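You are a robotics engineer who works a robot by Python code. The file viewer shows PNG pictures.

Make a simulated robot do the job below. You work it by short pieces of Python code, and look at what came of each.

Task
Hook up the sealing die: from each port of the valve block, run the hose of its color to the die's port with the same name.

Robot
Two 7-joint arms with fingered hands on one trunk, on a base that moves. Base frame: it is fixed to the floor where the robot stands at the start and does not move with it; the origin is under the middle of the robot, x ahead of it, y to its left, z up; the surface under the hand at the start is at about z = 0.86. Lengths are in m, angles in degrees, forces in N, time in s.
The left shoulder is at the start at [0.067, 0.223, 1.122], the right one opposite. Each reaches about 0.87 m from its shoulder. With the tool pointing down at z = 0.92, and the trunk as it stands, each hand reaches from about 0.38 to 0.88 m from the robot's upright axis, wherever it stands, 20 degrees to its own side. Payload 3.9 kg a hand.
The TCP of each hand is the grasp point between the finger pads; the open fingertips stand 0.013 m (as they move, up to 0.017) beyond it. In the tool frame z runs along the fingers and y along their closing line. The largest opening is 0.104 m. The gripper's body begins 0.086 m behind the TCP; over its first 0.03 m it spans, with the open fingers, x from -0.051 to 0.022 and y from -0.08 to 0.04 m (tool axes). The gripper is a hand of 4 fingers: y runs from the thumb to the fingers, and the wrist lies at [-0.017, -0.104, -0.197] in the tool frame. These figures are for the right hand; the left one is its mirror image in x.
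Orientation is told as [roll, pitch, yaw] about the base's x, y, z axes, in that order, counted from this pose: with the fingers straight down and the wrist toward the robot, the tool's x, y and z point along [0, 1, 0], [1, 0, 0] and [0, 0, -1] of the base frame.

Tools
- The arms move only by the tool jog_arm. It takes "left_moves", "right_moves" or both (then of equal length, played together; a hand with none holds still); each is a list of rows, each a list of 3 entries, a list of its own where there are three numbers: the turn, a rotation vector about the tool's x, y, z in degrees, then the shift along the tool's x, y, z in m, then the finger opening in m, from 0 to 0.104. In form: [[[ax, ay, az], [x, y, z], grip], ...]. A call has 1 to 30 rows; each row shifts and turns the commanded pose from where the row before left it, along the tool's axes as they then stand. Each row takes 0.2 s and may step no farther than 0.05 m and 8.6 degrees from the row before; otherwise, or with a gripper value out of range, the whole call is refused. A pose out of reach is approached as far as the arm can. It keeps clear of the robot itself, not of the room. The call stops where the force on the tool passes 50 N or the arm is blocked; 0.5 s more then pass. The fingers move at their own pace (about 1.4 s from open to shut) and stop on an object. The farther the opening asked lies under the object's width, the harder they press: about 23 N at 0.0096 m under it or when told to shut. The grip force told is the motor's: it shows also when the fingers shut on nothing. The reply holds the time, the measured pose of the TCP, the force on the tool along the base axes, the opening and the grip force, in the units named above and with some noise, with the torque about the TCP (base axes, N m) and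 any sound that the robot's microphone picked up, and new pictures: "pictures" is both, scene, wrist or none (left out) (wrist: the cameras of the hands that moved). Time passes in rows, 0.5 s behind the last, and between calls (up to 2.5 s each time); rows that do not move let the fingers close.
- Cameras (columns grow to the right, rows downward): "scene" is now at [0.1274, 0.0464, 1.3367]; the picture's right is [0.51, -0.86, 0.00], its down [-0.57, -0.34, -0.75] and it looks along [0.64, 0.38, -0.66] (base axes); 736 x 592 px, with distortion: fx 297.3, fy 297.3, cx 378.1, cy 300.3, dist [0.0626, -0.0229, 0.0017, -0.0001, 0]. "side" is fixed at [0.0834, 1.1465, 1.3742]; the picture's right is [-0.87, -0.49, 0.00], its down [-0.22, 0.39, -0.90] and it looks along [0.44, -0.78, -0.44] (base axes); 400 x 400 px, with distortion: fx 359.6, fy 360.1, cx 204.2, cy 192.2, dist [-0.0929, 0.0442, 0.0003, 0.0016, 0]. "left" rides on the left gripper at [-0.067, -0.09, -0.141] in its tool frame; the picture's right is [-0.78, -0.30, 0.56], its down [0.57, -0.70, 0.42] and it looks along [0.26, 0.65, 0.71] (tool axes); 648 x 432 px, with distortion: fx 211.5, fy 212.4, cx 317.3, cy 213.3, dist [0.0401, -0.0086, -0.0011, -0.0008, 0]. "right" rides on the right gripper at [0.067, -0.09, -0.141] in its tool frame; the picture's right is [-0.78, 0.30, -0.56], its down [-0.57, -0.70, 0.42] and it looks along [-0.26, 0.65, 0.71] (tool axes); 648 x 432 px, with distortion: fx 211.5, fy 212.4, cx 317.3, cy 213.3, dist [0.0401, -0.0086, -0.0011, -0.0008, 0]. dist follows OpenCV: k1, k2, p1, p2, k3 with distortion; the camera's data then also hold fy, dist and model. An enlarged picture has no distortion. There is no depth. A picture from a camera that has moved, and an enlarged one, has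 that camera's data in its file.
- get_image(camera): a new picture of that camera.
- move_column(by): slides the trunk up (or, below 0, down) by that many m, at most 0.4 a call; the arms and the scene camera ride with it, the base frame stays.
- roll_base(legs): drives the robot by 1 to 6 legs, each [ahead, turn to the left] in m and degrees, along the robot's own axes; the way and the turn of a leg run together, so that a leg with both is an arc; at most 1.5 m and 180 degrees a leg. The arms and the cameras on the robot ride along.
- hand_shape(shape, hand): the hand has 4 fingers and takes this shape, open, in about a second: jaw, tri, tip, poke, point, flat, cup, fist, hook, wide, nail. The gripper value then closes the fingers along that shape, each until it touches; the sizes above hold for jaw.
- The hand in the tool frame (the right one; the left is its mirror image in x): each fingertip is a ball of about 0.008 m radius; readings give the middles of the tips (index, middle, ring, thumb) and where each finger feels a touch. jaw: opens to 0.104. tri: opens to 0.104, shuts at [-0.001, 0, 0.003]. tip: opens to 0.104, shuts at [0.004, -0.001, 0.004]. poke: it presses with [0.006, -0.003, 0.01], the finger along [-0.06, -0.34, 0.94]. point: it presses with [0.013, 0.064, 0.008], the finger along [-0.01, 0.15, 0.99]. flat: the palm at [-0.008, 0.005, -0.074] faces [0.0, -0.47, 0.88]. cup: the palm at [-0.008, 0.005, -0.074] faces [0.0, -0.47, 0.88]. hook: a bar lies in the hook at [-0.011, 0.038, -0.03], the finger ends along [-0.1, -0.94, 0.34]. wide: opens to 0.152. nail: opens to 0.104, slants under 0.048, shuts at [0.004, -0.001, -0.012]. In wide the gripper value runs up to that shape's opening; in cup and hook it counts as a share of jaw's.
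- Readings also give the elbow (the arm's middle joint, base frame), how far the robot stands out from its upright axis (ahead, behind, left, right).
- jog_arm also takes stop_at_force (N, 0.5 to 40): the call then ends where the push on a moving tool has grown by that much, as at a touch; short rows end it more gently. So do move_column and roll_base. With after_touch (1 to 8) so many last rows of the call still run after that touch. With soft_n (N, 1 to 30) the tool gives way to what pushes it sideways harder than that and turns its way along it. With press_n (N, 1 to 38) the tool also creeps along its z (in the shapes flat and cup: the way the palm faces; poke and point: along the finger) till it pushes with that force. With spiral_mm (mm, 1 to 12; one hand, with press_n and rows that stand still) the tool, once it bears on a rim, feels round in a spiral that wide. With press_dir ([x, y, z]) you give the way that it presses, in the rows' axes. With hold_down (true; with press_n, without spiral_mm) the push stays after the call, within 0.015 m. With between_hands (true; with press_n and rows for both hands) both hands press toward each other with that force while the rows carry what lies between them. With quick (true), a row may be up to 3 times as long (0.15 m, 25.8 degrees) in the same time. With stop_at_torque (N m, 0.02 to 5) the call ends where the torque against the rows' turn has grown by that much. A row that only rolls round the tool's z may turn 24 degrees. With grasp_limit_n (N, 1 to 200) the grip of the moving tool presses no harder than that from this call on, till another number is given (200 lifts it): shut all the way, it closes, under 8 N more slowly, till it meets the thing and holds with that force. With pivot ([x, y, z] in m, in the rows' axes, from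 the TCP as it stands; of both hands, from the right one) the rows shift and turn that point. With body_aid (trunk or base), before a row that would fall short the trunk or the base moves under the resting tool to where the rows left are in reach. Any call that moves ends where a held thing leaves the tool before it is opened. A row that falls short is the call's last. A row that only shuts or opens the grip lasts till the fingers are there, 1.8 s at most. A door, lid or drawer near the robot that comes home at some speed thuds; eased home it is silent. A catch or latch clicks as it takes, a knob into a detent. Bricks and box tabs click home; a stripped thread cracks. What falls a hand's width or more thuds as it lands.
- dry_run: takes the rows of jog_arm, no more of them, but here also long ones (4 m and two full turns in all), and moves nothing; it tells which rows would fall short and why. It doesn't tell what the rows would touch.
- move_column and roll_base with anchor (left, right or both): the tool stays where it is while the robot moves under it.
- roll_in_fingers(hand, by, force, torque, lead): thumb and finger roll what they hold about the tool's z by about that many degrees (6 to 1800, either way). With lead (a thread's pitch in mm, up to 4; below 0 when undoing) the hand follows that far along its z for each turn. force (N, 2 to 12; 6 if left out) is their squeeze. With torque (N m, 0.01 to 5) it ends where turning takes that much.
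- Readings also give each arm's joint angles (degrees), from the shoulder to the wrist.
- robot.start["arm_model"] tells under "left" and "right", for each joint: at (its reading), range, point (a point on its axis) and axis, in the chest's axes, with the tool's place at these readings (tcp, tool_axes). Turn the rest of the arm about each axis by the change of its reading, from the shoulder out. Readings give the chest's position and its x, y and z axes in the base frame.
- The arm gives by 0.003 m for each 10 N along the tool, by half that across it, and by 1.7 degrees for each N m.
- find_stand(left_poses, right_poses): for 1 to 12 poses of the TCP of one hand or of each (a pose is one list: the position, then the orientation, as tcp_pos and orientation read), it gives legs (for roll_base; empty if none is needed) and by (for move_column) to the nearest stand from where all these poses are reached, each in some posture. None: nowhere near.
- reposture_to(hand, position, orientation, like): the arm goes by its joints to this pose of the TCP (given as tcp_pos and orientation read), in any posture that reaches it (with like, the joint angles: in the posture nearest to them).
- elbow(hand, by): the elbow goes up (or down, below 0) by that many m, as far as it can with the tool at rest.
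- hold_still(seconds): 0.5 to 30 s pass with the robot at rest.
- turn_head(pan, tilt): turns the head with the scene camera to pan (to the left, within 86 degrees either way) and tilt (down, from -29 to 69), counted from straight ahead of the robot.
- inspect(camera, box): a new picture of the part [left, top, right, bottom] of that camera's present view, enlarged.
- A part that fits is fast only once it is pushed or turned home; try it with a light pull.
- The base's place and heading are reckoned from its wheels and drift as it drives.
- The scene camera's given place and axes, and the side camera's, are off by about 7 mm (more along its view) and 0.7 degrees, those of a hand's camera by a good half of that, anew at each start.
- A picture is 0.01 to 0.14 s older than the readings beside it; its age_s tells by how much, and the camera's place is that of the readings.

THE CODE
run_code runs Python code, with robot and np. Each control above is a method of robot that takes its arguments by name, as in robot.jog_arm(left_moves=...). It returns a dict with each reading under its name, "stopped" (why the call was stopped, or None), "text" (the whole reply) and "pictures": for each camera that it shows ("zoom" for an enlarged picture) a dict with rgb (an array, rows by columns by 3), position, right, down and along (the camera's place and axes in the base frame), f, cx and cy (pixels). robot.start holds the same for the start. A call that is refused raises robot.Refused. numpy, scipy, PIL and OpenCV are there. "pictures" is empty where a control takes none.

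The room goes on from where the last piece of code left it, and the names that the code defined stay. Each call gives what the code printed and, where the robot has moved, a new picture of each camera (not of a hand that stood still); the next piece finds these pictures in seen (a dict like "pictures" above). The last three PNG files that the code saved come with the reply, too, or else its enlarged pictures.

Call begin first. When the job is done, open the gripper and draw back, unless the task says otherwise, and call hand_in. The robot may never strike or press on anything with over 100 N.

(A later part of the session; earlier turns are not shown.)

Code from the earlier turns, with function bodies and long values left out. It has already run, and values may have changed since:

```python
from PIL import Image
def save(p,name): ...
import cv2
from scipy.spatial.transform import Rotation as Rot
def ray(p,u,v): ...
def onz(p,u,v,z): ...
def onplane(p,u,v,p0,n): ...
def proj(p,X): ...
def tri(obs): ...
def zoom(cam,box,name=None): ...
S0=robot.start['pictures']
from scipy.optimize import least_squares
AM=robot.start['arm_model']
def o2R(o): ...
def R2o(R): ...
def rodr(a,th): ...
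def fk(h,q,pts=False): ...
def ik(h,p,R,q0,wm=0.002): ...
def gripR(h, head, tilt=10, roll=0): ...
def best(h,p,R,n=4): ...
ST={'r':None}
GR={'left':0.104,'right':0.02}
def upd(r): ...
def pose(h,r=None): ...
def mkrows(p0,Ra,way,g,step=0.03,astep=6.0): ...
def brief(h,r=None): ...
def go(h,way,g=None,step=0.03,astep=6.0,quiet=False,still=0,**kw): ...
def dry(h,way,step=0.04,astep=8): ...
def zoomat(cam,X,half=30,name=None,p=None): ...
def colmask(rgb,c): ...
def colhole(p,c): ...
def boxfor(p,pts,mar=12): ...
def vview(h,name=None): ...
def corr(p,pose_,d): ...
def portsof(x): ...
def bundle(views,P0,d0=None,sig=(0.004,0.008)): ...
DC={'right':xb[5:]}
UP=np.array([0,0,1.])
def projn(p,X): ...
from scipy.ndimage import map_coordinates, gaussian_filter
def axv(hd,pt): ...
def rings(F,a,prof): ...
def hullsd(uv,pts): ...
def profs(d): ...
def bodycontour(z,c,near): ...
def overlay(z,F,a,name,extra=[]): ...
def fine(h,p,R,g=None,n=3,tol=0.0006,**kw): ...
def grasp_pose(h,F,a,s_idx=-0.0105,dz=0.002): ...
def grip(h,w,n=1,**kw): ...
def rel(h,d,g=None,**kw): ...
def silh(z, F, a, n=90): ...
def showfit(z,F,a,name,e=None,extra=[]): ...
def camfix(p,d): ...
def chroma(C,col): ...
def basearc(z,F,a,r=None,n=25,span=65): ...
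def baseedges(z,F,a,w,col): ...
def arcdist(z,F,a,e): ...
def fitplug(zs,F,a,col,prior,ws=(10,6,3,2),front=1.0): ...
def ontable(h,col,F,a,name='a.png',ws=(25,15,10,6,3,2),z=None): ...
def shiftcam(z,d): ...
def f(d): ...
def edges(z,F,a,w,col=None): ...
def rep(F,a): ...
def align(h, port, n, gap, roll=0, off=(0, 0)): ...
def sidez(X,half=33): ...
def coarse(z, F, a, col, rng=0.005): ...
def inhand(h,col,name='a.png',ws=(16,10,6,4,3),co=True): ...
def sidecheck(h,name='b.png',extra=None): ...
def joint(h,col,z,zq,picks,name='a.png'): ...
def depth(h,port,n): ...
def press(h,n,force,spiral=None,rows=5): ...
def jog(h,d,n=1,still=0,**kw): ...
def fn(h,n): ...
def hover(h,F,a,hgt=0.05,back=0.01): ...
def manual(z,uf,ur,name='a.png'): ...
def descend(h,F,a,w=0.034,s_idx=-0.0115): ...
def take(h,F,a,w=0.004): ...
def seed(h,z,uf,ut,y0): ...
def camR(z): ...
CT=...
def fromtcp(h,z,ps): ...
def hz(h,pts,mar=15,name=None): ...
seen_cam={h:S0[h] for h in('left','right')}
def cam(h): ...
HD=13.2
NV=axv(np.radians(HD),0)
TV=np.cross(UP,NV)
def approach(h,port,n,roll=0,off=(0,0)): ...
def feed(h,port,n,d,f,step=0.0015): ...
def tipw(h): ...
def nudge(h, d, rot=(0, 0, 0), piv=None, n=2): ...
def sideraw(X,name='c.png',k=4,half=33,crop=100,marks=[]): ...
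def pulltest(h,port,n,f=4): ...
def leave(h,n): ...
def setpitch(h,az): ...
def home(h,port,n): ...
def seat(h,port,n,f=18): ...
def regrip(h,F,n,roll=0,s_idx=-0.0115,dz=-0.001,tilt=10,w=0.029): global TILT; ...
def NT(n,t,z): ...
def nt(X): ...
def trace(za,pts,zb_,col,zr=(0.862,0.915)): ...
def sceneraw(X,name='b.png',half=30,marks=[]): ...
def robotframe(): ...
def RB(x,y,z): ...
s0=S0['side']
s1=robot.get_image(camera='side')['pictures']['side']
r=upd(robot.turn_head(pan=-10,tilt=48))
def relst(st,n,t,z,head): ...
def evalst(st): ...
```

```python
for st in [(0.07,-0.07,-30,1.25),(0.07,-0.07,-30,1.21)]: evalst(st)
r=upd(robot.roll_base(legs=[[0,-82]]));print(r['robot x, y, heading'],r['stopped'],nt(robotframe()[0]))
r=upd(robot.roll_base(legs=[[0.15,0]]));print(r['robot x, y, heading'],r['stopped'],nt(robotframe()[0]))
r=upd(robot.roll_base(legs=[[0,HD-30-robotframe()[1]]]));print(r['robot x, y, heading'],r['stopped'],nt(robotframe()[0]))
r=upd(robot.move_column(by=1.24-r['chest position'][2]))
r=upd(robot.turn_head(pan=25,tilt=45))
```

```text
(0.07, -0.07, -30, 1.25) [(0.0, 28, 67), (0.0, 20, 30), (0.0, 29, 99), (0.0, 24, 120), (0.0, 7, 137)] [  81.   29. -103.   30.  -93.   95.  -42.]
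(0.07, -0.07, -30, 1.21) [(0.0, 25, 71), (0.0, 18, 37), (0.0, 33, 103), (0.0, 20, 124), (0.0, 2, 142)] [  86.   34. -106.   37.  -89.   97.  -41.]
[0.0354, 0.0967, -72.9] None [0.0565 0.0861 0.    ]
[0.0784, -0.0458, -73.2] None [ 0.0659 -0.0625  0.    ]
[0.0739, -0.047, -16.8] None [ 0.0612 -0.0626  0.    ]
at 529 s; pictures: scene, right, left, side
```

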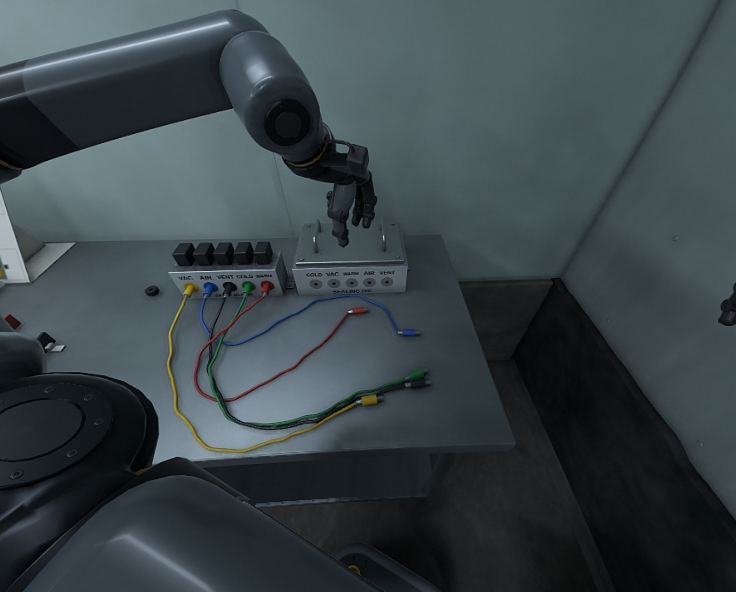

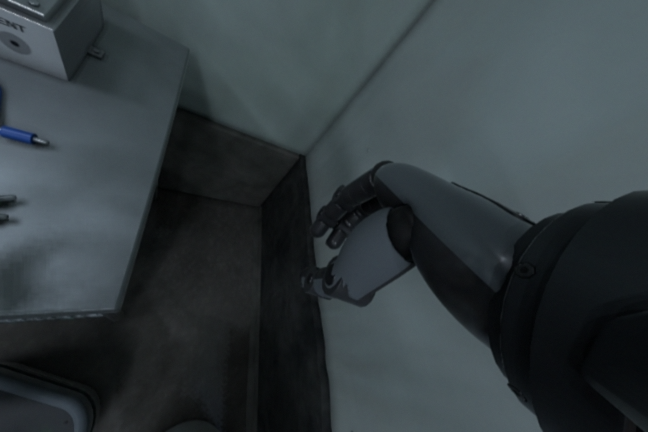

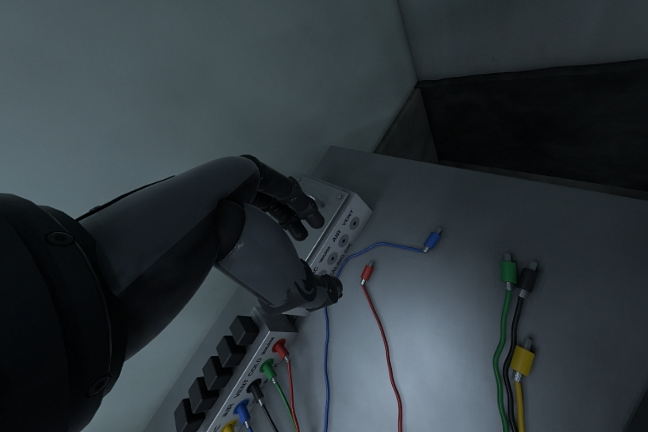

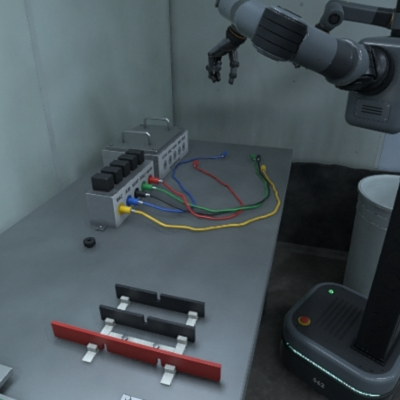

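```python
zs=zoom('scene',[292,245,412,341],'a.png')
zl=zoom('left',[295,195,403,303],'b.png')
zp2=zoom('scene',[330,300,450,420],'c.png')
print(zl['rgb'].shape)
```

```text
(436, 648, 3)
at 529 s; pictures: a.png, b.png, c.png
```

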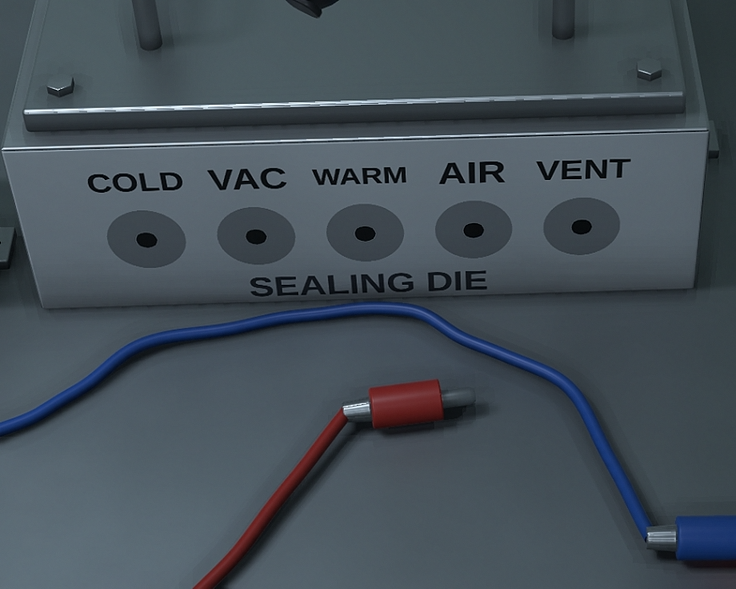

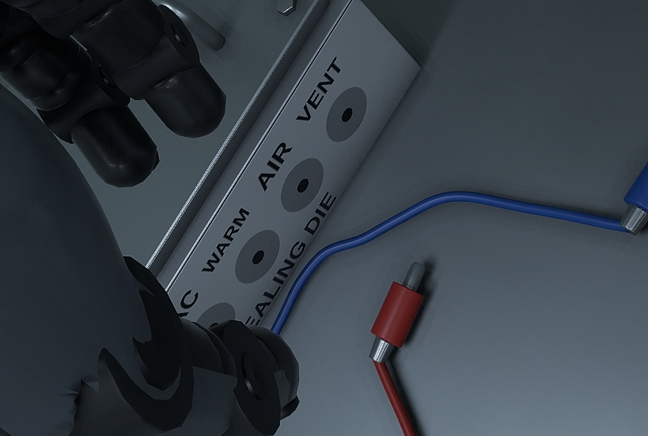

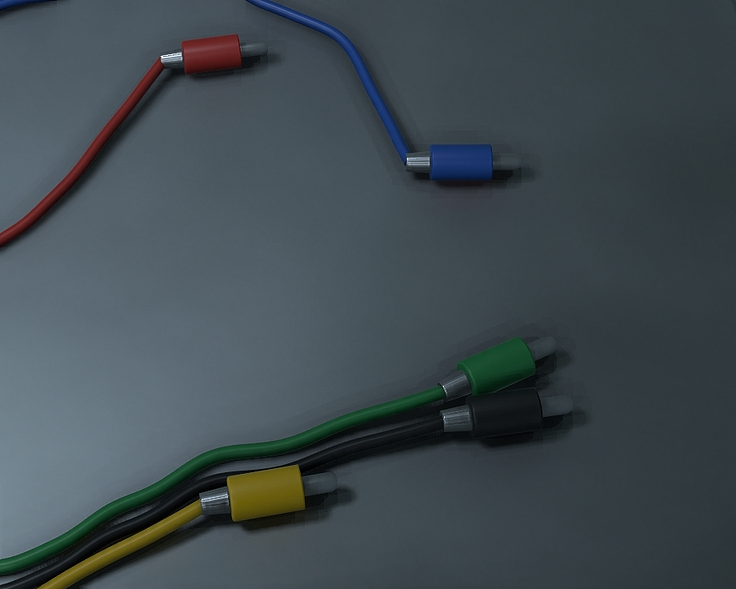

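```python
Dp=np.array([onz(zs,*uv,0.9014) for uv in [(147,240),(256,236),(365,233),(473,230),(581,227)]])
X3=tri([(zs,365,233),(zl,258,257)]);print(X3,Dp[2],[nt(x) for x in Dp])
Dp=X3[0]+np.array([-TV*0.048*(i-2) for i in range(5)])
def darkholes(z,P,rad=0.009):
    g=gaussian_filter(z['rgb'].astype(float).mean(-1),1.0);out={}
    for i,X in enumerate(P):
        u,v=projn(z,X);s=z['f']/((X-z['position'])@z['along']);R_=int(rad*s)
        if not(R_<u<g.shape[1]-R_ and R_<v<g.shape[0]-R_): continue
        u0,v0=int(u)-R_,int(v)-R_;w=g[v0:v0+2*R_,u0:u0+2*R_];lo=np.percentile(w,1);med=np.median(w)
        if med-lo<8: continue
        n_,lab,st_,cen=cv2.connectedComponentsWithStats((w<(lo+med)/2).astype(np.uint8));c=[]
        view=(z['position']-X)/np.linalg.norm(z['position']-X);A=np.pi*(0.0045*s)**2*abs(view@NV)
        for k in range(1,n_):
            x,y,ww,hh_,ar_=st_[k]
            if x>0 and y>0 and x+ww<2*R_ and y+hh_<2*R_ and 0.55*A<ar_<1.7*A: c.append((np.linalg.norm(cen[k]-R_),cen[k]+[u0,v0]))
        if c: out[i]=tuple(min(c,key=lambda t:t[0])[1])
    return out
dviews=[]
def dview(h='left',name=None):
    upd(robot.hold_still(seconds=0.5));p=robot.get_image(camera=h)['pictures'][h];z=zoom(h,boxfor(p,Dp,20));obs=darkholes(z,Dp,0.013)
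    dviews.append((z,pose(h),obs));print({i:(np.array(o)-projn(z,Dp[i])).round(1) for i,o in obs.items()})
    if name:
        im=(255*(z['rgb']/255.)**0.6).astype(np.uint8)
        for o in obs.values(): cv2.drawMarker(im,(int(round(o[0])),int(round(o[1]))),(255,0,255),cv2.MARKER_CROSS,10,1)
        Image.fromarray(im).save(name)
GR['left']=0.034
D0=Dp[2]
def DP(dn,dt,z): X=D0+NV*dn+TV*dt;X[2]=z;return X
dview()
go('left',[(DP(-0.17,0.05,1.03),gripR('left',HD-70,10))]);dview(name='a.png')
go('left',[(DP(-0.14,0.06,0.98),gripR('left',HD-45,25))]);dview(name='b.png')
go('left',[(DP(-0.17,0.02,0.96),gripR('left',HD-20,15))]);dview(name='c.png')
```

```text
(array([0.7632, 0.1012, 0.9425]), [0.005, 0.005]) [0.8075 0.1185 0.9014] [array([0.8165, 0.0286, 0.9014]), array([ 0.8152, -0.0201,  0.9014]), array([ 0.8132, -0.069 ,  0.9014]), array([ 0.8113, -0.1177,  0.9014]), array([ 0.8093, -0.1665,  0.9014])]
{1: array([ 15.4, -12.8]), 2: array([ 5. , -7.6]), 3: array([2.1, 0. ]), 4: array([-0.4,  6.8])}
tcp_pos=[0.5864, 0.1096, 1.0274] | orientation=[-10.2, 0.1, 33.5] | ft_force=[0.2, -0.1, 0.2] | width=0.0337 | grip_force=0.0 | joint angles=[50.3, 102.7, -51.3, 135.1, -120.1, 77.6, -70.6] | elbow=[0.3449, 0.396, 1.3168] | stopped= None
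    stops so far: 1
{1: array([18.8,  5.6]), 2: array([ 5.3, 11.9]), 3: array([-10.5,  19.2])}
tcp_pos=[0.6117, 0.1286, 0.9821] | orientation=[-24.9, -0.1, 58.2] | ft_force=[-0.6, -0.2, 0.5] | width=0.0337 | grip_force=0.0 | joint angles=[43.6, 94.9, -54.4, 133.3, -136.2, 84.0, -37.2] | elbow=[0.3662, 0.394, 1.2788] | stopped= None
    stops so far: 1
{1: array([10.2, 13.2]), 2: array([-7.1, 12.5])}
tcp_pos=[0.5932, 0.0819, 0.9593] | orientation=[-15.1, -0.3, 83.4] | ft_force=[0.1, -0.1, -0.2] | width=0.0337 | grip_force=0.0 | joint angles=[56.2, 69.5, -63.5, 116.9, -126.2, 112.9, -20.3] | elbow=[0.4546, 0.3149, 1.2162] | stopped= None
    stops so far: 1
{3: array([-11.3,  22.7])}
at 536 s; pictures: scene, left, side, a.png, b.png, c.png
```

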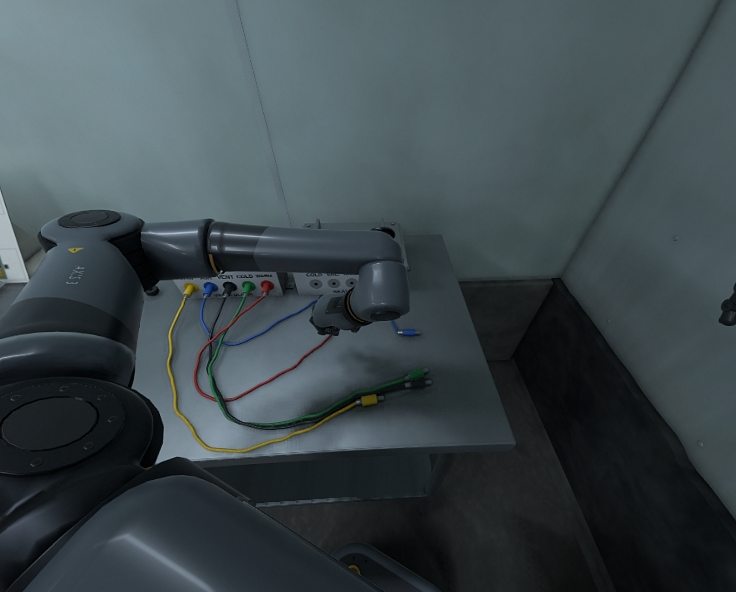

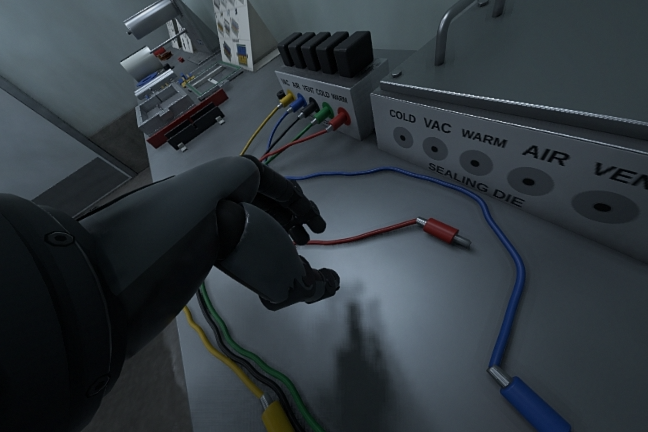

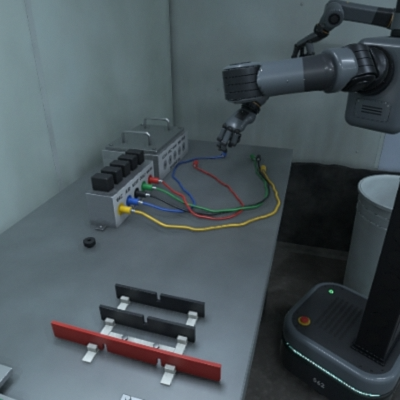

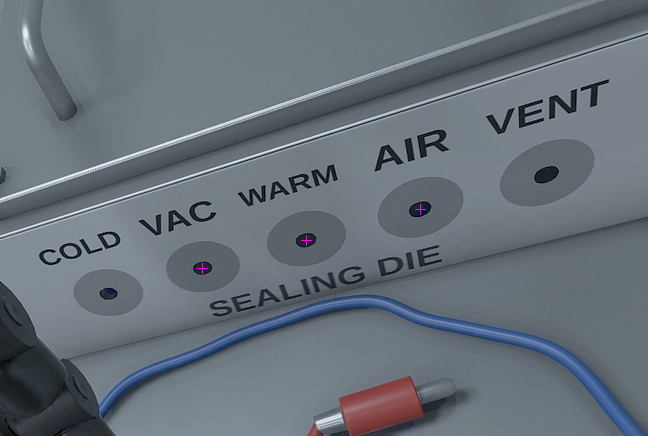

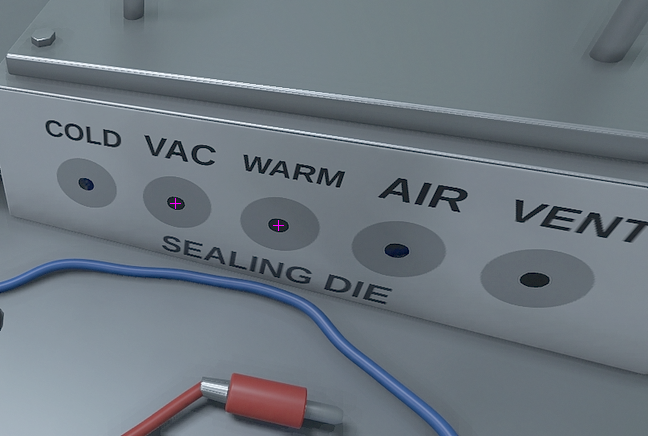

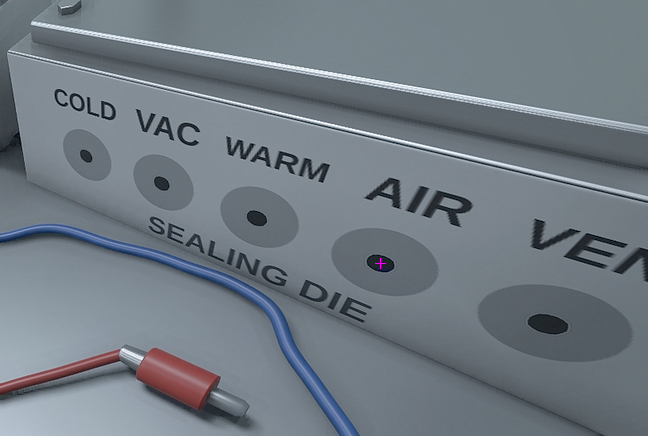

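```python
man=[None,[(108,293),(202,268),(306,240),(420,209),(546,174)],[(86,184),(176,202),(279,225),(397,250),(534,280)],[(86,156),(161,183),(257,218),(380,263),(548,323)]]
tmp=[(dviews[k][0],dviews[k][1],dict(enumerate(man[k]))) for k in(1,2,3)]
xd=bundle(tmp,Dp,sig=(0.003,0.005));Dp=portsof(xd);print([nt(x) for x in Dp]);D0=Dp[2]
for k in range(4):
    z,ps,_=dviews[k];dviews[k]=(z,ps,darkholes(corr(z,ps,xd[5:]),Dp,0.012));print(len(dviews[k][2]))
go('left',[(DP(-0.14,0.0,0.97),gripR('left',HD-30,20,15))],quiet=True);dview(name='a.png')
go('left',[(DP(-0.15,0.08,1.0),gripR('left',HD-90,5,15))],quiet=True);dview(name='b.png')
go('left',[(DP(-0.19,0.0,0.95),gripR('left',HD-60,0,0))],quiet=True);dview(name='c.png')
go('left',[(DP(-0.14,0.04,0.95),gripR('left',HD-5,5,0))]);dview()
go('left',[(DP(-0.13,-0.03,0.95),gripR('left',HD-5,5,0))]);dview()
```

```text
x [ 0.7887  0.1067  0.9113  0.206   0.0482 -0.0017 -0.0039 -0.0057  0.0006 -0.0006  0.0003] head 11.805627774726108 
sd [0.0014 0.0008 0.0019 0.0066 0.0004 0.0015 0.0015 0.0017 0.0038 0.0039 0.0046] rms mm 0.18712048349104016 max 0.5067153539432545
[array([0.7946, 0.02  , 0.9113]), array([ 0.7934, -0.0281,  0.9113]), array([ 0.7922, -0.0762,  0.9113]), array([ 0.791 , -0.1244,  0.9113]), array([ 0.7899, -0.1725,  0.9113])]
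3
5
5
5
{0: array([-1.1,  6.8]), 1: array([-3.7,  7. ]), 2: array([-7.4,  7.2]), 3: array([-12.5,   7.4]), 4: array([-20.4,   6.9])}
{1: array([ 8.1, 10.4]), 2: array([ 6.8, 11.5]), 3: array([ 5.7, 12.4]), 4: array([ 4.4, 13.1])}
{0: array([6. , 8.4]), 1: array([3.9, 9.7]), 2: array([ 1.2, 11.7]), 3: array([-2.4, 14.3]), 4: array([-7.5, 17.3])}
tcp_pos=[0.6438, 0.1152, 0.9508] | orientation=[-5.2, -0.1, 98.4] | ft_force=[-0.1, 0.2, 0.0] | width=0.0337 | grip_force=0.0 | joint angles=[77.5, 68.6, -88.6, 94.1, -104.4, 102.9, -22.2] | elbow=[0.4777, 0.2858, 1.2764] | stopped= None
    stops so far: 1
{0: array([-2.3,  4. ]), 1: array([-5.6,  2.8]), 2: array([-12. ,   0.3]), 3: array([-23.9,  -5.6])}
tcp_pos=[0.6697, 0.0448, 0.9492] | orientation=[-5.2, 0.0, 98.1] | ft_force=[-0.4, 0.5, -0.2] | width=0.0337 | grip_force=0.2 | joint angles=[81.1, 55.0, -90.0, 81.1, -102.0, 104.4, -21.9] | elbow=[0.5022, 0.2205, 1.2662] | stopped= None
    stops so far: 1
{0: array([1.2, 7.8]), 1: array([-1.2,  7.6]), 2: array([-5.1,  6.5]), 3: array([-11.2,   4.6]), 4: array([-22.9,  -1. ])}
at 548 s; pictures: scene, left, side, a.png, b.png, c.png
```

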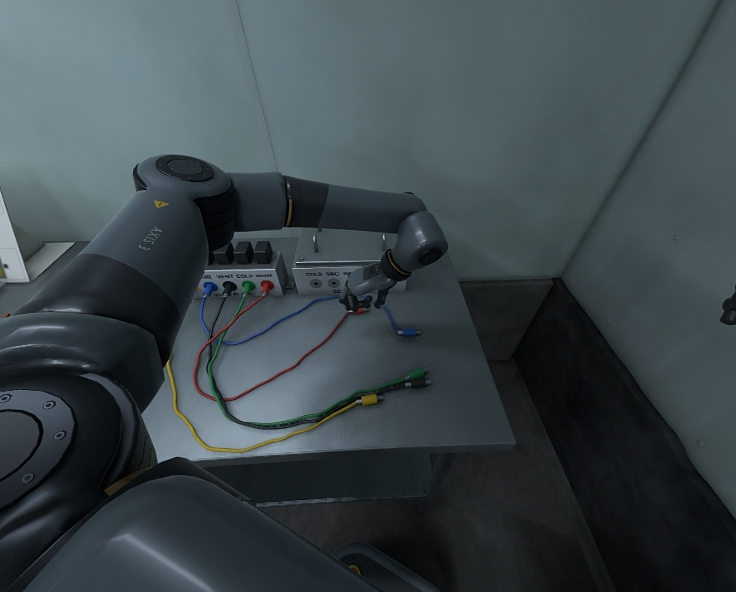

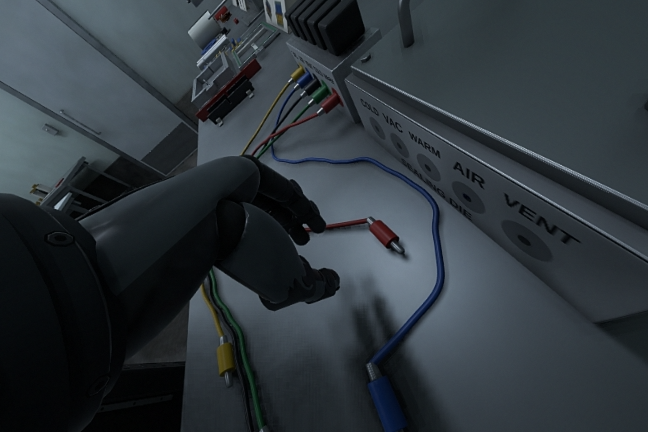

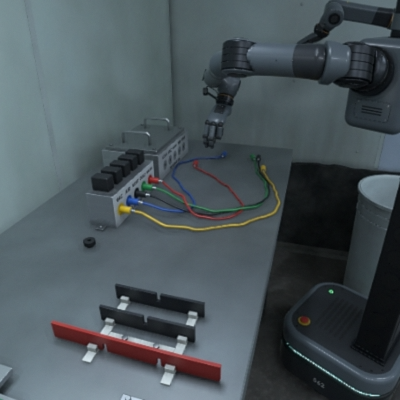

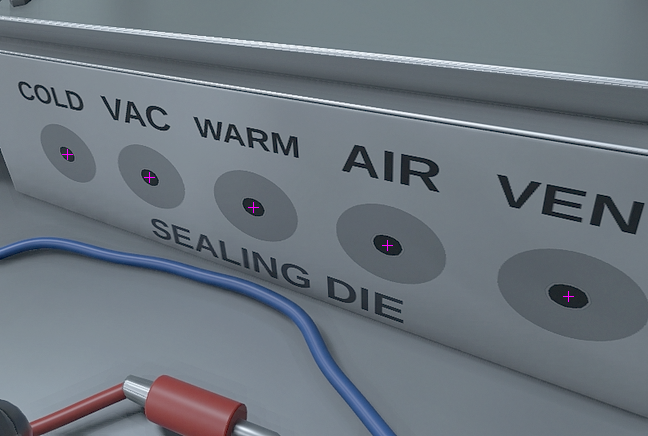

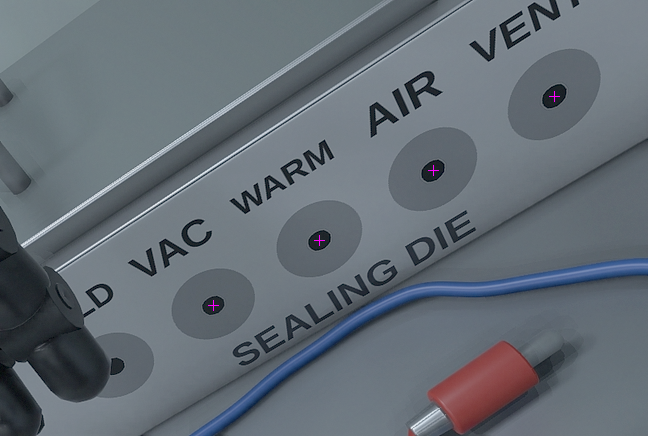

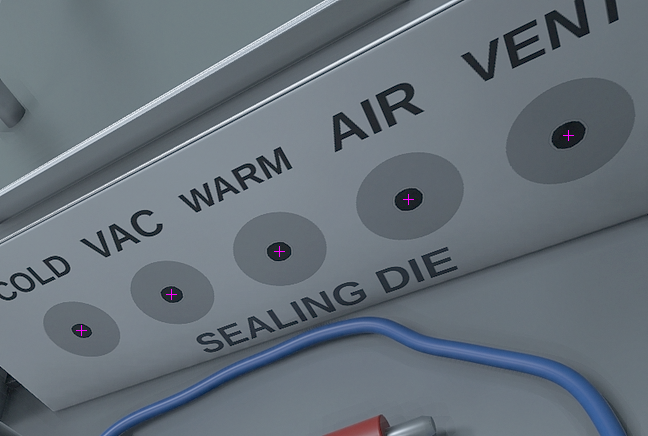

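```python
CT['left']=(np.mean([ps[1].T@(zz['position']-ps[0]) for zz,ps,_ in dviews],0),Rot.from_matrix([ps[1].T@camR(zz) for zz,ps,_ in dviews]).mean().as_matrix())
print(CT['left'][0],np.std([ps[1].T@(zz['position']-ps[0]) for zz,ps,_ in dviews],0))
xa=bundle(dviews,Dp)
dv2=[(fromtcp('left',zz,ps),ps,o) for zz,ps,o in dviews];xb2=bundle(dv2,Dp)
DC['left']=xa[5:]
p,R=pose('left');T=np.array(ST['r']['left_fingertips'])
zf=hz('left',[p+R@T[0],p+R@T[3]],22);im=(255*(zf['rgb']/255.)**0.5).astype(np.uint8);p,R=pose('left')
for d,col in((xa[5:],(255,255,0)),(xb2[5:],(0,255,255))):
    q=corr(fromtcp('left',zf,(p,R)),(p,R),d)
    for t in T[[0,1,3]]:
        X=p+R@t;cv2.circle(im,tuple(projn(q,X).round().astype(int)),int(q['f']*0.008/((X-q['position'])@q['along'])),col,1)
Image.fromarray(im).save('a.png')
```

```text
[-0.0671 -0.09   -0.1404] [0.0006 0.0005 0.0003]
x [ 0.7861  0.1094  0.9043  0.2048  0.0478  0.0003  0.0022 -0.0021  0.0152  0.0093  0.    ] head 11.734459995047905 
sd [0.0004 0.0004 0.0006 0.0028 0.0001 0.0007 0.0008 0.0008 0.0024 0.0016 0.0023] rms mm 0.45934217411825123 max 1.024794394605677
x [ 0.7876  0.1079  0.9041  0.2028  0.0481 -0.0001 -0.0021 -0.0007  0.0038  0.0058  0.001 ] head 11.61810169441571 
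sd [0.0004 0.0004 0.0006 0.0028 0.0001 0.0008 0.0008 0.0008 0.0024 0.0016 0.0023] rms mm 0.3190365736513142 max 0.8049728627437525
at 548 s; pictures: scene, side, a.png
```

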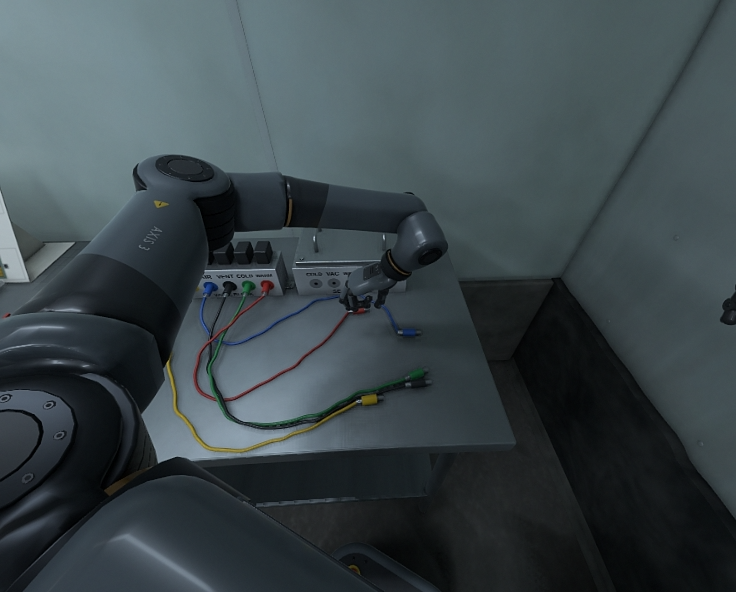

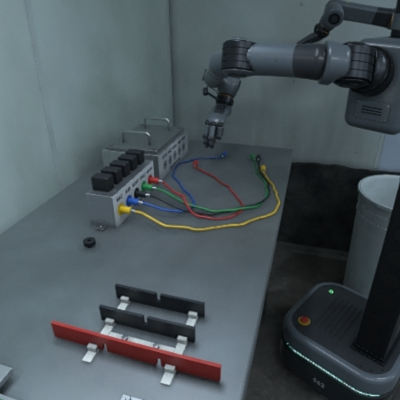

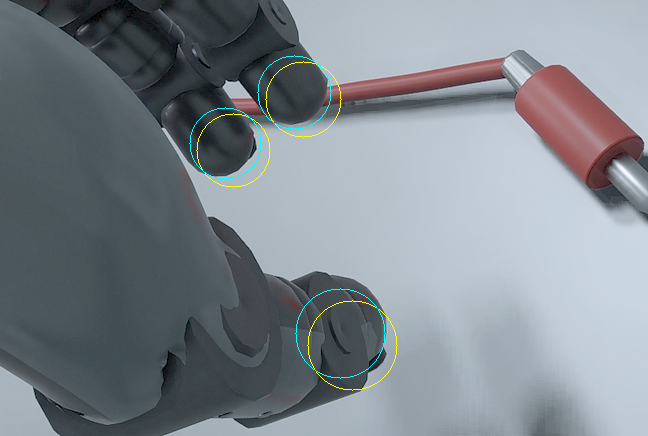

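```python
DC['left']=xb2[5:];Dp=portsof(xb2);D0=Dp[2];HD=11.65;NV=axv(np.radians(HD),0);TV=np.cross(UP,NV)
print([nt(x) for x in Dp],nt(robotframe()[0]))
r=ST['r'];Cp=np.array(r['chest position']);CR=np.array(r['chest axes']).T
q0=np.array(r['right_joint angles']);rg=np.array(AM['right']['range']);mid=rg.mean(1);hw=(rg[:,1]-rg[:,0])/2
def obs_eval(q):
    p,R,P=fk('right',q,True);p=Cp+CR@p;R=CR@R;P=Cp+P@CR.T;c=p+R@CT['right'][0];M=R@CT['right'][1];d=M.T@(Dp[3]-c)
    return p,R,P,c,np.array([317+211*d[0]/d[2],213+211*d[1]/d[2]]),d[2]
ct=DP(-0.15,-0.40,1.0)
def f(q):
    p,R,P,c,uv,dz=obs_eval(q);return np.r_[(c-ct)/0.02,(uv-[230,150])/40,min(0,p[2]-0.92)/0.005,max(0,p@TV+0.40)/0.005,min(0,P[3]@TV+0.76)/0.01,1.2*((q-mid)/hw)**3,min(0,dz-0.2)*50]
s=least_squares(f,q0,bounds=(rg[:,0]+5,rg[:,1]-5),x_scale=30);p,R,P,c,uv,dz=obs_eval(s.x)
print(s.x.round(),'tcp',nt(p),R2o(R),'cam',nt(c),uv,'elbow',nt(P[3]),'wrist',nt(P[5]));pobs,Robs,qobs=p,R,s.x
dry('right',[(p+0.15*UP,R),(p,R)])
```

```text
[array([0.7932, 0.043 , 0.9041]), array([ 0.7932, -0.0052,  0.9041]), array([ 0.7932, -0.0533,  0.9041]), array([ 0.7932, -0.1015,  0.9041]), array([ 0.7931, -0.1496,  0.9041])] [ 0.0629 -0.061   0.    ]
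[  68.   23. -108.   17.   -8.   79. -165.] tcp [ 0.5961 -0.3957  0.9178] [69.3339 53.7744  5.9411] cam [ 0.6235 -0.5061  1.0575] [153.7604 173.9773] elbow [ 0.2564 -0.4521  1.1423] wrist [ 0.559  -0.5828  1.0337]
14 every row is in reach
right fingertips at the last pose, as now bent (base frame): [[0.681, -0.258, 0.905], [0.667, -0.268, 0.894], [0.658, -0.329, 0.919], [0.649, -0.266, 0.937]]
at 548 s; pictures: scene, side
```

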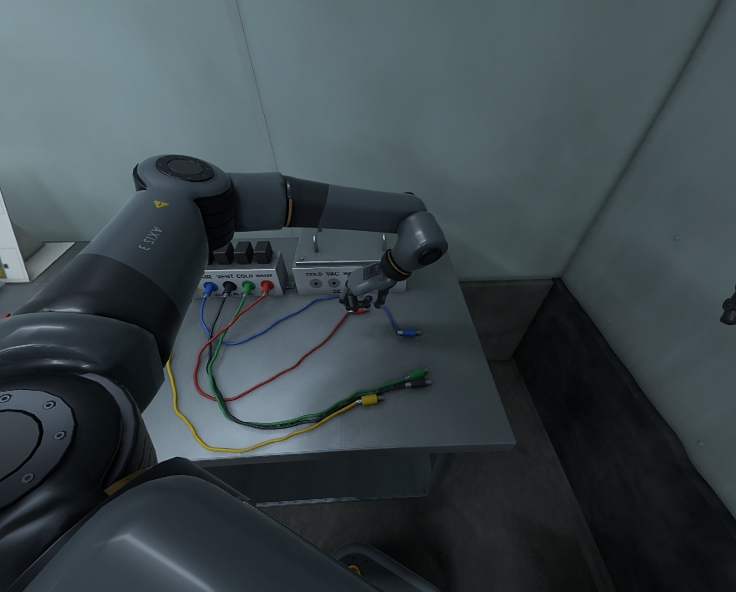

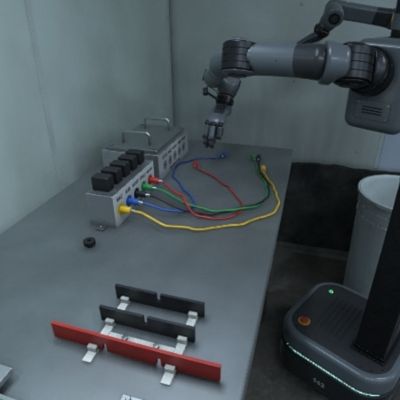

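```python
go('right',[(pobs+0.17*UP-0.03*NV,Robs),(pobs+0.02*UP-0.01*NV,Robs)],step=0.025,astep=5)
def obsz(X,half=54):
    ps=pose('right');c=corr(fromtcp('right',seen_cam['right'],ps),ps,DC['right']);u,v=proj(c,X)
    z=zoom('right',[u-half,v-half*2/3,u+half,v+half*2/3]);return corr(fromtcp('right',z,OBSP),OBSP,DC['right'])
upd(robot.hold_still(seconds=0.5));OBSP=pose('right')
zo=obsz(Dp[2]);o=darkholes(zo,Dp,0.012);print({i:(np.array(v)-projn(zo,Dp[i])).round(1) for i,v in o.items()})
im=(255*(zo['rgb']/255.)**0.6).astype(np.uint8)
for X in Dp: cv2.drawMarker(im,tuple(int(a) for a in projn(zo,X).round()),(255,0,255),cv2.MARKER_CROSS,10,1)
Image.fromarray(im).save('a.png')
```

```text
tcp_pos=[0.6549, -0.2693, 0.9363] | orientation=[69.7, 54.1, 6.2] | ft_force=[-0.5, 0.3, -1.0] | width=0.0293 | grip_force=0.1 | joint angles=[60.0, 28.1, -61.4, 26.5, -54.8, 81.2, -155.5] | elbow=[0.324, -0.4185, 1.1349] | stopped= None
    stops so far: 1
{1: array([ 8.1, -3.2]), 2: array([ 7.3, -1.8]), 3: array([ 7.1, -0.9]), 4: array([ 6.6, -0.1])}
at 554 s; pictures: scene, right, side, a.png
```

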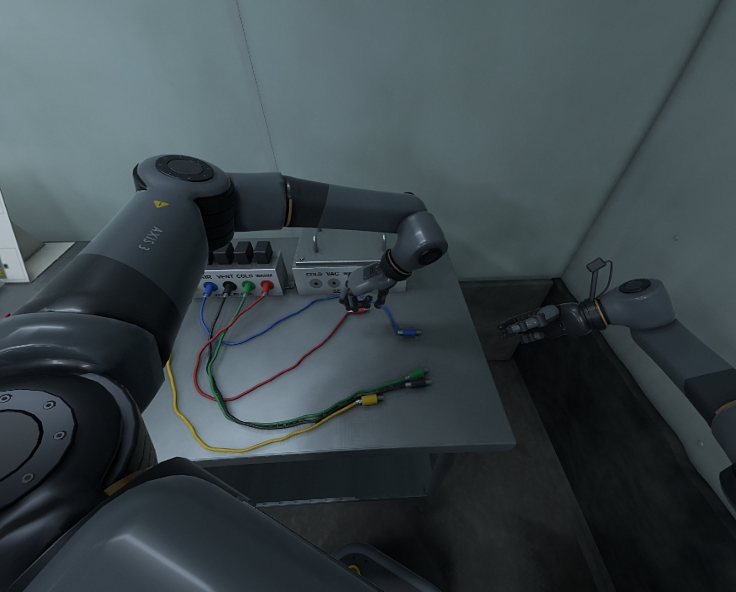

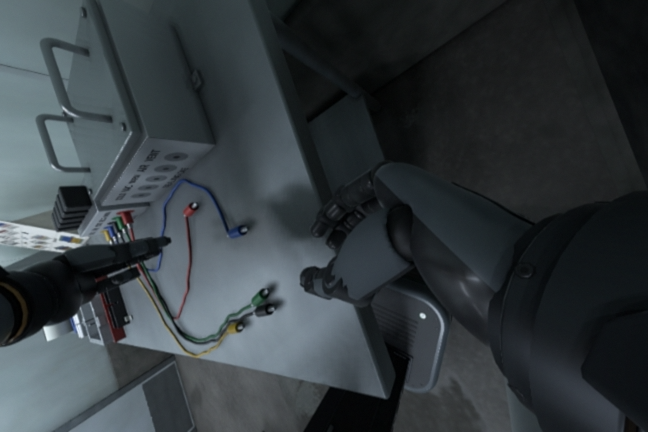

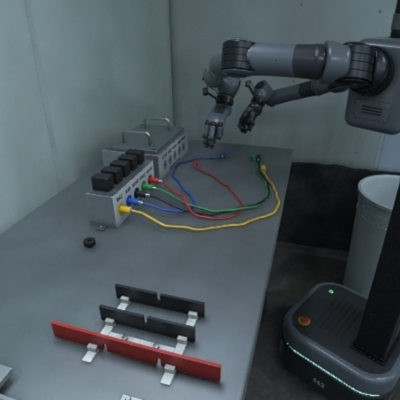

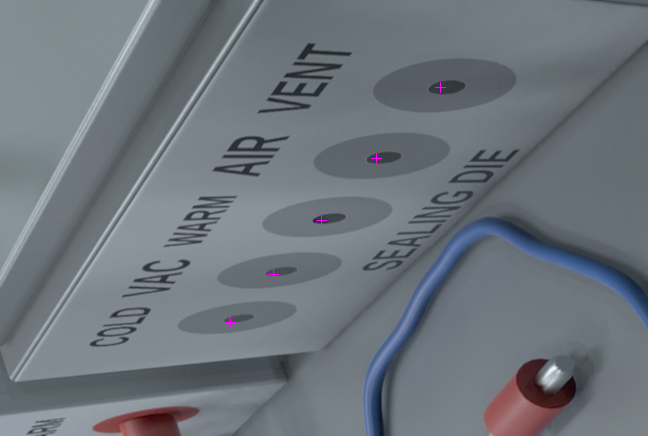

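```python
OB_D={i:(np.array(v)-projn(zo,Dp[i]))/zo['f'] for i,v in o.items()};OB_D[0]=2*OB_D[1]-OB_D[2]
pk=np.array([(147,240),(256,236),(365,233),(473,230),(581,227)]);dd=pk-projn(zs,Dp);print(dd);SC_D=dd.mean(0)/zs['f']
ZT=Dp[0][2]-0.0395
zq=shiftcam(zp2,SC_D*zp2['f']);G1={}
for c,(uf,ur) in dict(red=((240,50),(183,58)),blue=((492,162),(431,163)),green=((528,356),(465,379)),black=((541,409),(473,418)),yellow=((302,487),(230,499))).items():
    F,B=onz(zq,*uf,ZT+0.009),onz(zq,*ur,ZT+0.009);a=(F-B)/np.linalg.norm(F-B);G1[c]=(F,a);print(c,nt(F),np.degrees(np.arctan2(a@TV,a@NV)).round(0),np.linalg.norm(F-B).round(4))
TILT=3
F,a=G1['blue'];ph,Rh=hover('left',F,a,0.06);p,R=pose('left')
go('left',[(p+0.03*UP-0.02*NV,R),(ph+0.04*UP,Rh),(ph,Rh)],0.034)
z=hz('left',[F+0.015*a,F-0.035*a],25)
Fq,aq,z=ontable('left','blue',coarse(z,F,a,'blue',0.008),a,'a.png',ws=(14,10,6,3,2),z=z);print(nt(Fq))
```

```text
[[-12.2067 -28.4122]
 [-13.1411 -28.3893]
 [-13.5749 -27.3847]
 [-14.5113 -26.3984]
 [-14.9539 -25.4301]]
red [ 0.7202 -0.0843  0.8736] -82.0 0.0303
blue [ 0.6392 -0.2061  0.8736] -92.0 0.03
green [ 0.5316 -0.2061  0.8736] -72.0 0.0308
black [ 0.506  -0.2074  0.8736] -85.0 0.0298
yellow [ 0.4765 -0.1033  0.8736] -83.0 0.0299
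tcp_pos=[0.6618, -0.0418, 0.9398] | orientation=[-3.1, 0.0, 9.8] | ft_force=[-0.7, -0.3, 0.1] | width=0.0337 | grip_force=0.1 | joint angles=[88.9, 64.8, -99.1, 107.0, -125.1, 64.8, -77.9] | elbow=[0.4825, 0.2578, 1.3092] | stopped= None
    stops so far: 1
blue F [ 0.6693 -0.0736  0.8734] head -81.4 pitch 1.9
[ 0.6406 -0.2073  0.8734]
at 559 s; pictures: scene, left, side, a.png
```

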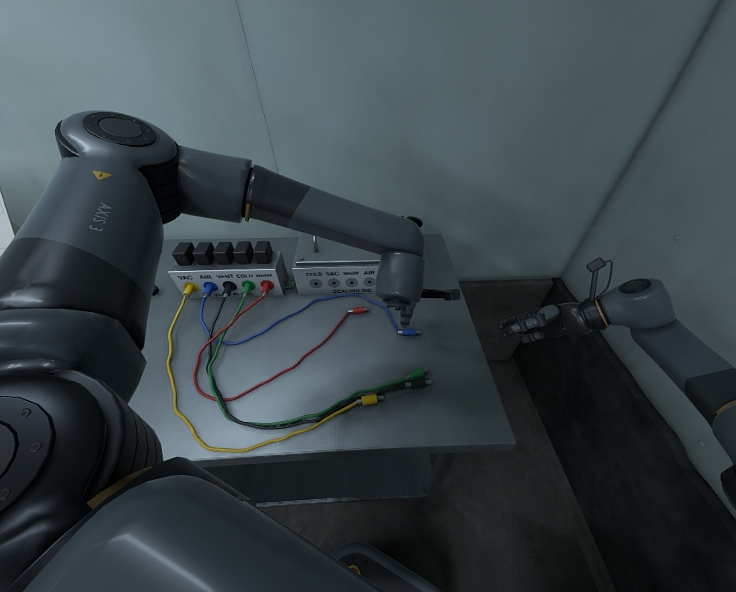

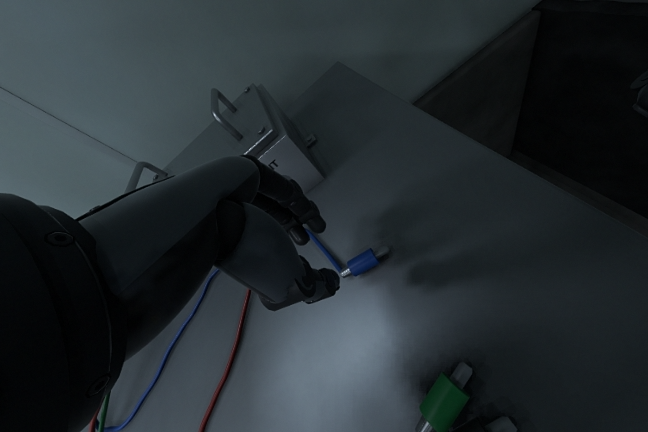

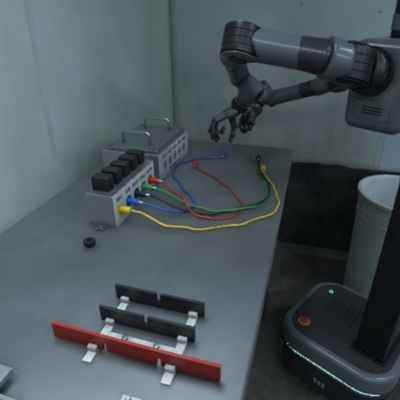

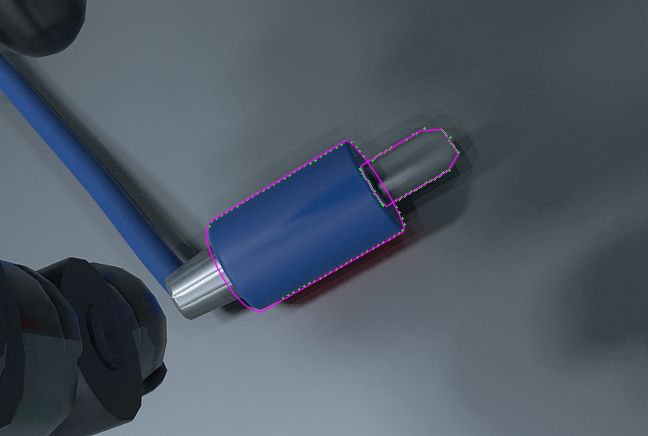

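```python
def brief(h,r=None):
    r=r or ST['r']
    keys=[h+'_tcp_pos',h+'_orientation',h+'_ft_force',h+'_mean force',h+'_width',h+'_grip_force',h+'_joint angles']
    print(' | '.join(f"{k.replace(h+'_','')}={r[k]}" for k in keys if k in r),'| stopped=',(r['stopped'] or '')[:90])
    for l in r['text'].split('\n'):
        if not l.startswith(('left_','right_','time_s','trunk','robot x','stands','chest','head','left joints','right joints','stops so far','stopped in')) or (l.startswith(h+'_') and 'touch' in l): print('   ',l)
def flat(a): a=a.copy();a[2]=0;return a/np.linalg.norm(a)
aq=flat(aq)
pg,Rg=descend('left',Fq,aq,s_idx=-0.0105)
jog('left',-0.0008*UP,still=2);brief('left')
z=hz('left',[Fq+0.015*aq,Fq-0.04*aq],28);overlay(z,Fq,aq,'b.png')
```

```text
tcp_pos=[0.6672, -0.0544, 0.8739] | orientation=[-3.0, 0.1, 8.9] | ft_force=[0.1, -0.6, 0.1] | width=0.0343 | grip_force=0.0 | joint angles=[82.6, 56.7, -100.5, 99.3, -131.5, 61.2, -74.4] | stopped= stopped in row 9 (left hand): the force on the tool changed by as much as was asked; the c
    left_touch: [-, [0.0163, 0.0221, 0.0129], -, -]
expected z 0.8769857075924369
tcp_pos=[0.6667, -0.0534, 0.8737] | orientation=[-3.0, 0.2, 8.9] | ft_force=[0.5, -1.1, 1.3] | mean force=[0.43, -0.23, 1.91] | width=0.0336 | grip_force=0.1 | joint angles=[82.6, 56.9, -100.5, 99.5, -131.5, 61.2, -74.4] | stopped= 
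    left_touch: [-, [0.016, 0.0224, 0.0131], -, -]
at 564 s; pictures: scene, left, side, b.png
```

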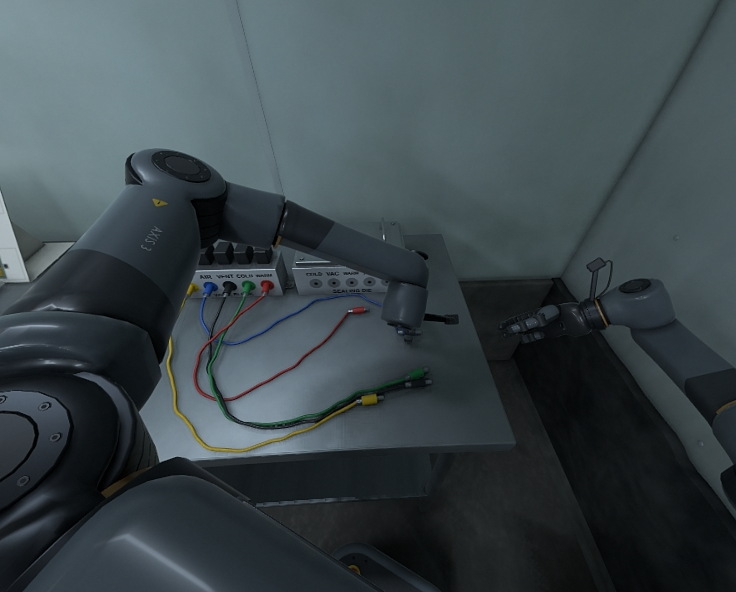

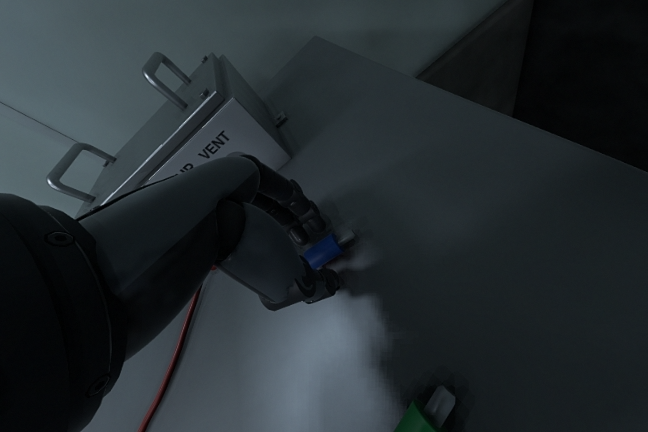

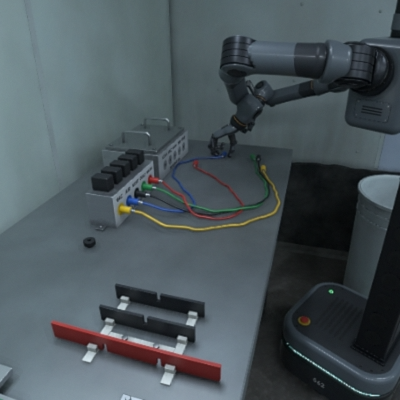

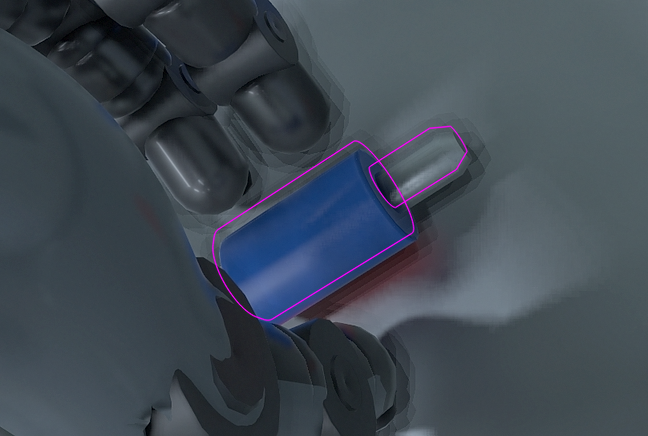

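```python
ZT=0.8625;Dp[:,2]=0.9028
OB_D={i:(np.array(v)-projn(zo,Dp[i]))/zo['f'] for i,v in o.items()};OB_D[0]=2*OB_D[1]-OB_D[2]
SCD={i:(pk[i]-projn(zs,Dp[i]))/zs['f'] for i in range(5)};SC_D=SCD[2]
Fq[2]=ZT+0.009
take('left',Fq,aq)
r=rel('left',[0,0,0.03],step=0.008,quiet=True)
z=inhand('left','blue','c.png',ws=(10,6,4,3))
p1,R1=align('left',Dp[3],NV,0.05);p,R=pose('left')
go('left',[(p+0.03*UP-0.02*NV,R),(NT(0.62,-0.14,0.95),gripR('left',HD-40,3)),(NT(0.66,-0.105,0.945),R1),(p1+0.02*UP,R1)],step=0.012,astep=4)
z=inhand('left','blue',ws=(10,6,4,3))
```

```text
tcp_pos=[0.6669, -0.0532, 0.8737] | orientation=[-3.0, 0.2, 8.9] | ft_force=[1.6, -0.2, 1.6] | mean force=[-0.1, -0.19, 0.96] | width=0.0149 | grip_force=15.9 | joint angles=[82.6, 56.9, -100.5, 99.5, -131.5, 61.1, -74.4] | stopped= 
    left_touch: [[-0.0071, 0.01, 0.0036], [0.0076, 0.0116, 0.0044], -, [-0.0005, -0.0063, 0.003]]
held (array([-0.0204, -0.0008,  0.0033]), array([-0.9986, -0.0051,  0.0524]))
tips [[-0.0079, 0.0147, 0.004], [0.0106, 0.0142, 0.0026], [-0.0002, -0.013, 0.0024]] y0 0.0007
in hand F [-0.0207 -0.0017  0.0022] axis [-0.9862 -0.1632 -0.0294] tip [-0.0355 -0.0042  0.0018] pitch in base 4.7
tcp_pos=[0.7146, 0.0441, 0.9245] | orientation=[1.3, -0.3, 110.8] | ft_force=[-0.6, -0.5, -0.3] | width=0.0144 | grip_force=16.0 | joint angles=[80.8, 43.0, -94.4, 52.4, -92.5, 104.3, -29.6] | stopped= 
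    left_touch: [[-0.0066, 0.0094, 0.0039], [0.0073, 0.0117, 0.0044], -, [-0.0011, -0.0075, 0.003]]
tips [[-0.0079, 0.0147, 0.004], [0.0108, 0.0152, 0.0041], [-0.0002, -0.013, 0.0024]] y0 0.001
in hand F [-0.0236  0.0001  0.0065] axis [-0.9804 -0.0381  0.1934] tip [-0.0383 -0.0005  0.0094] pitch in base -12.4
at 579 s; pictures: scene, left, side, c.png, a.png
```

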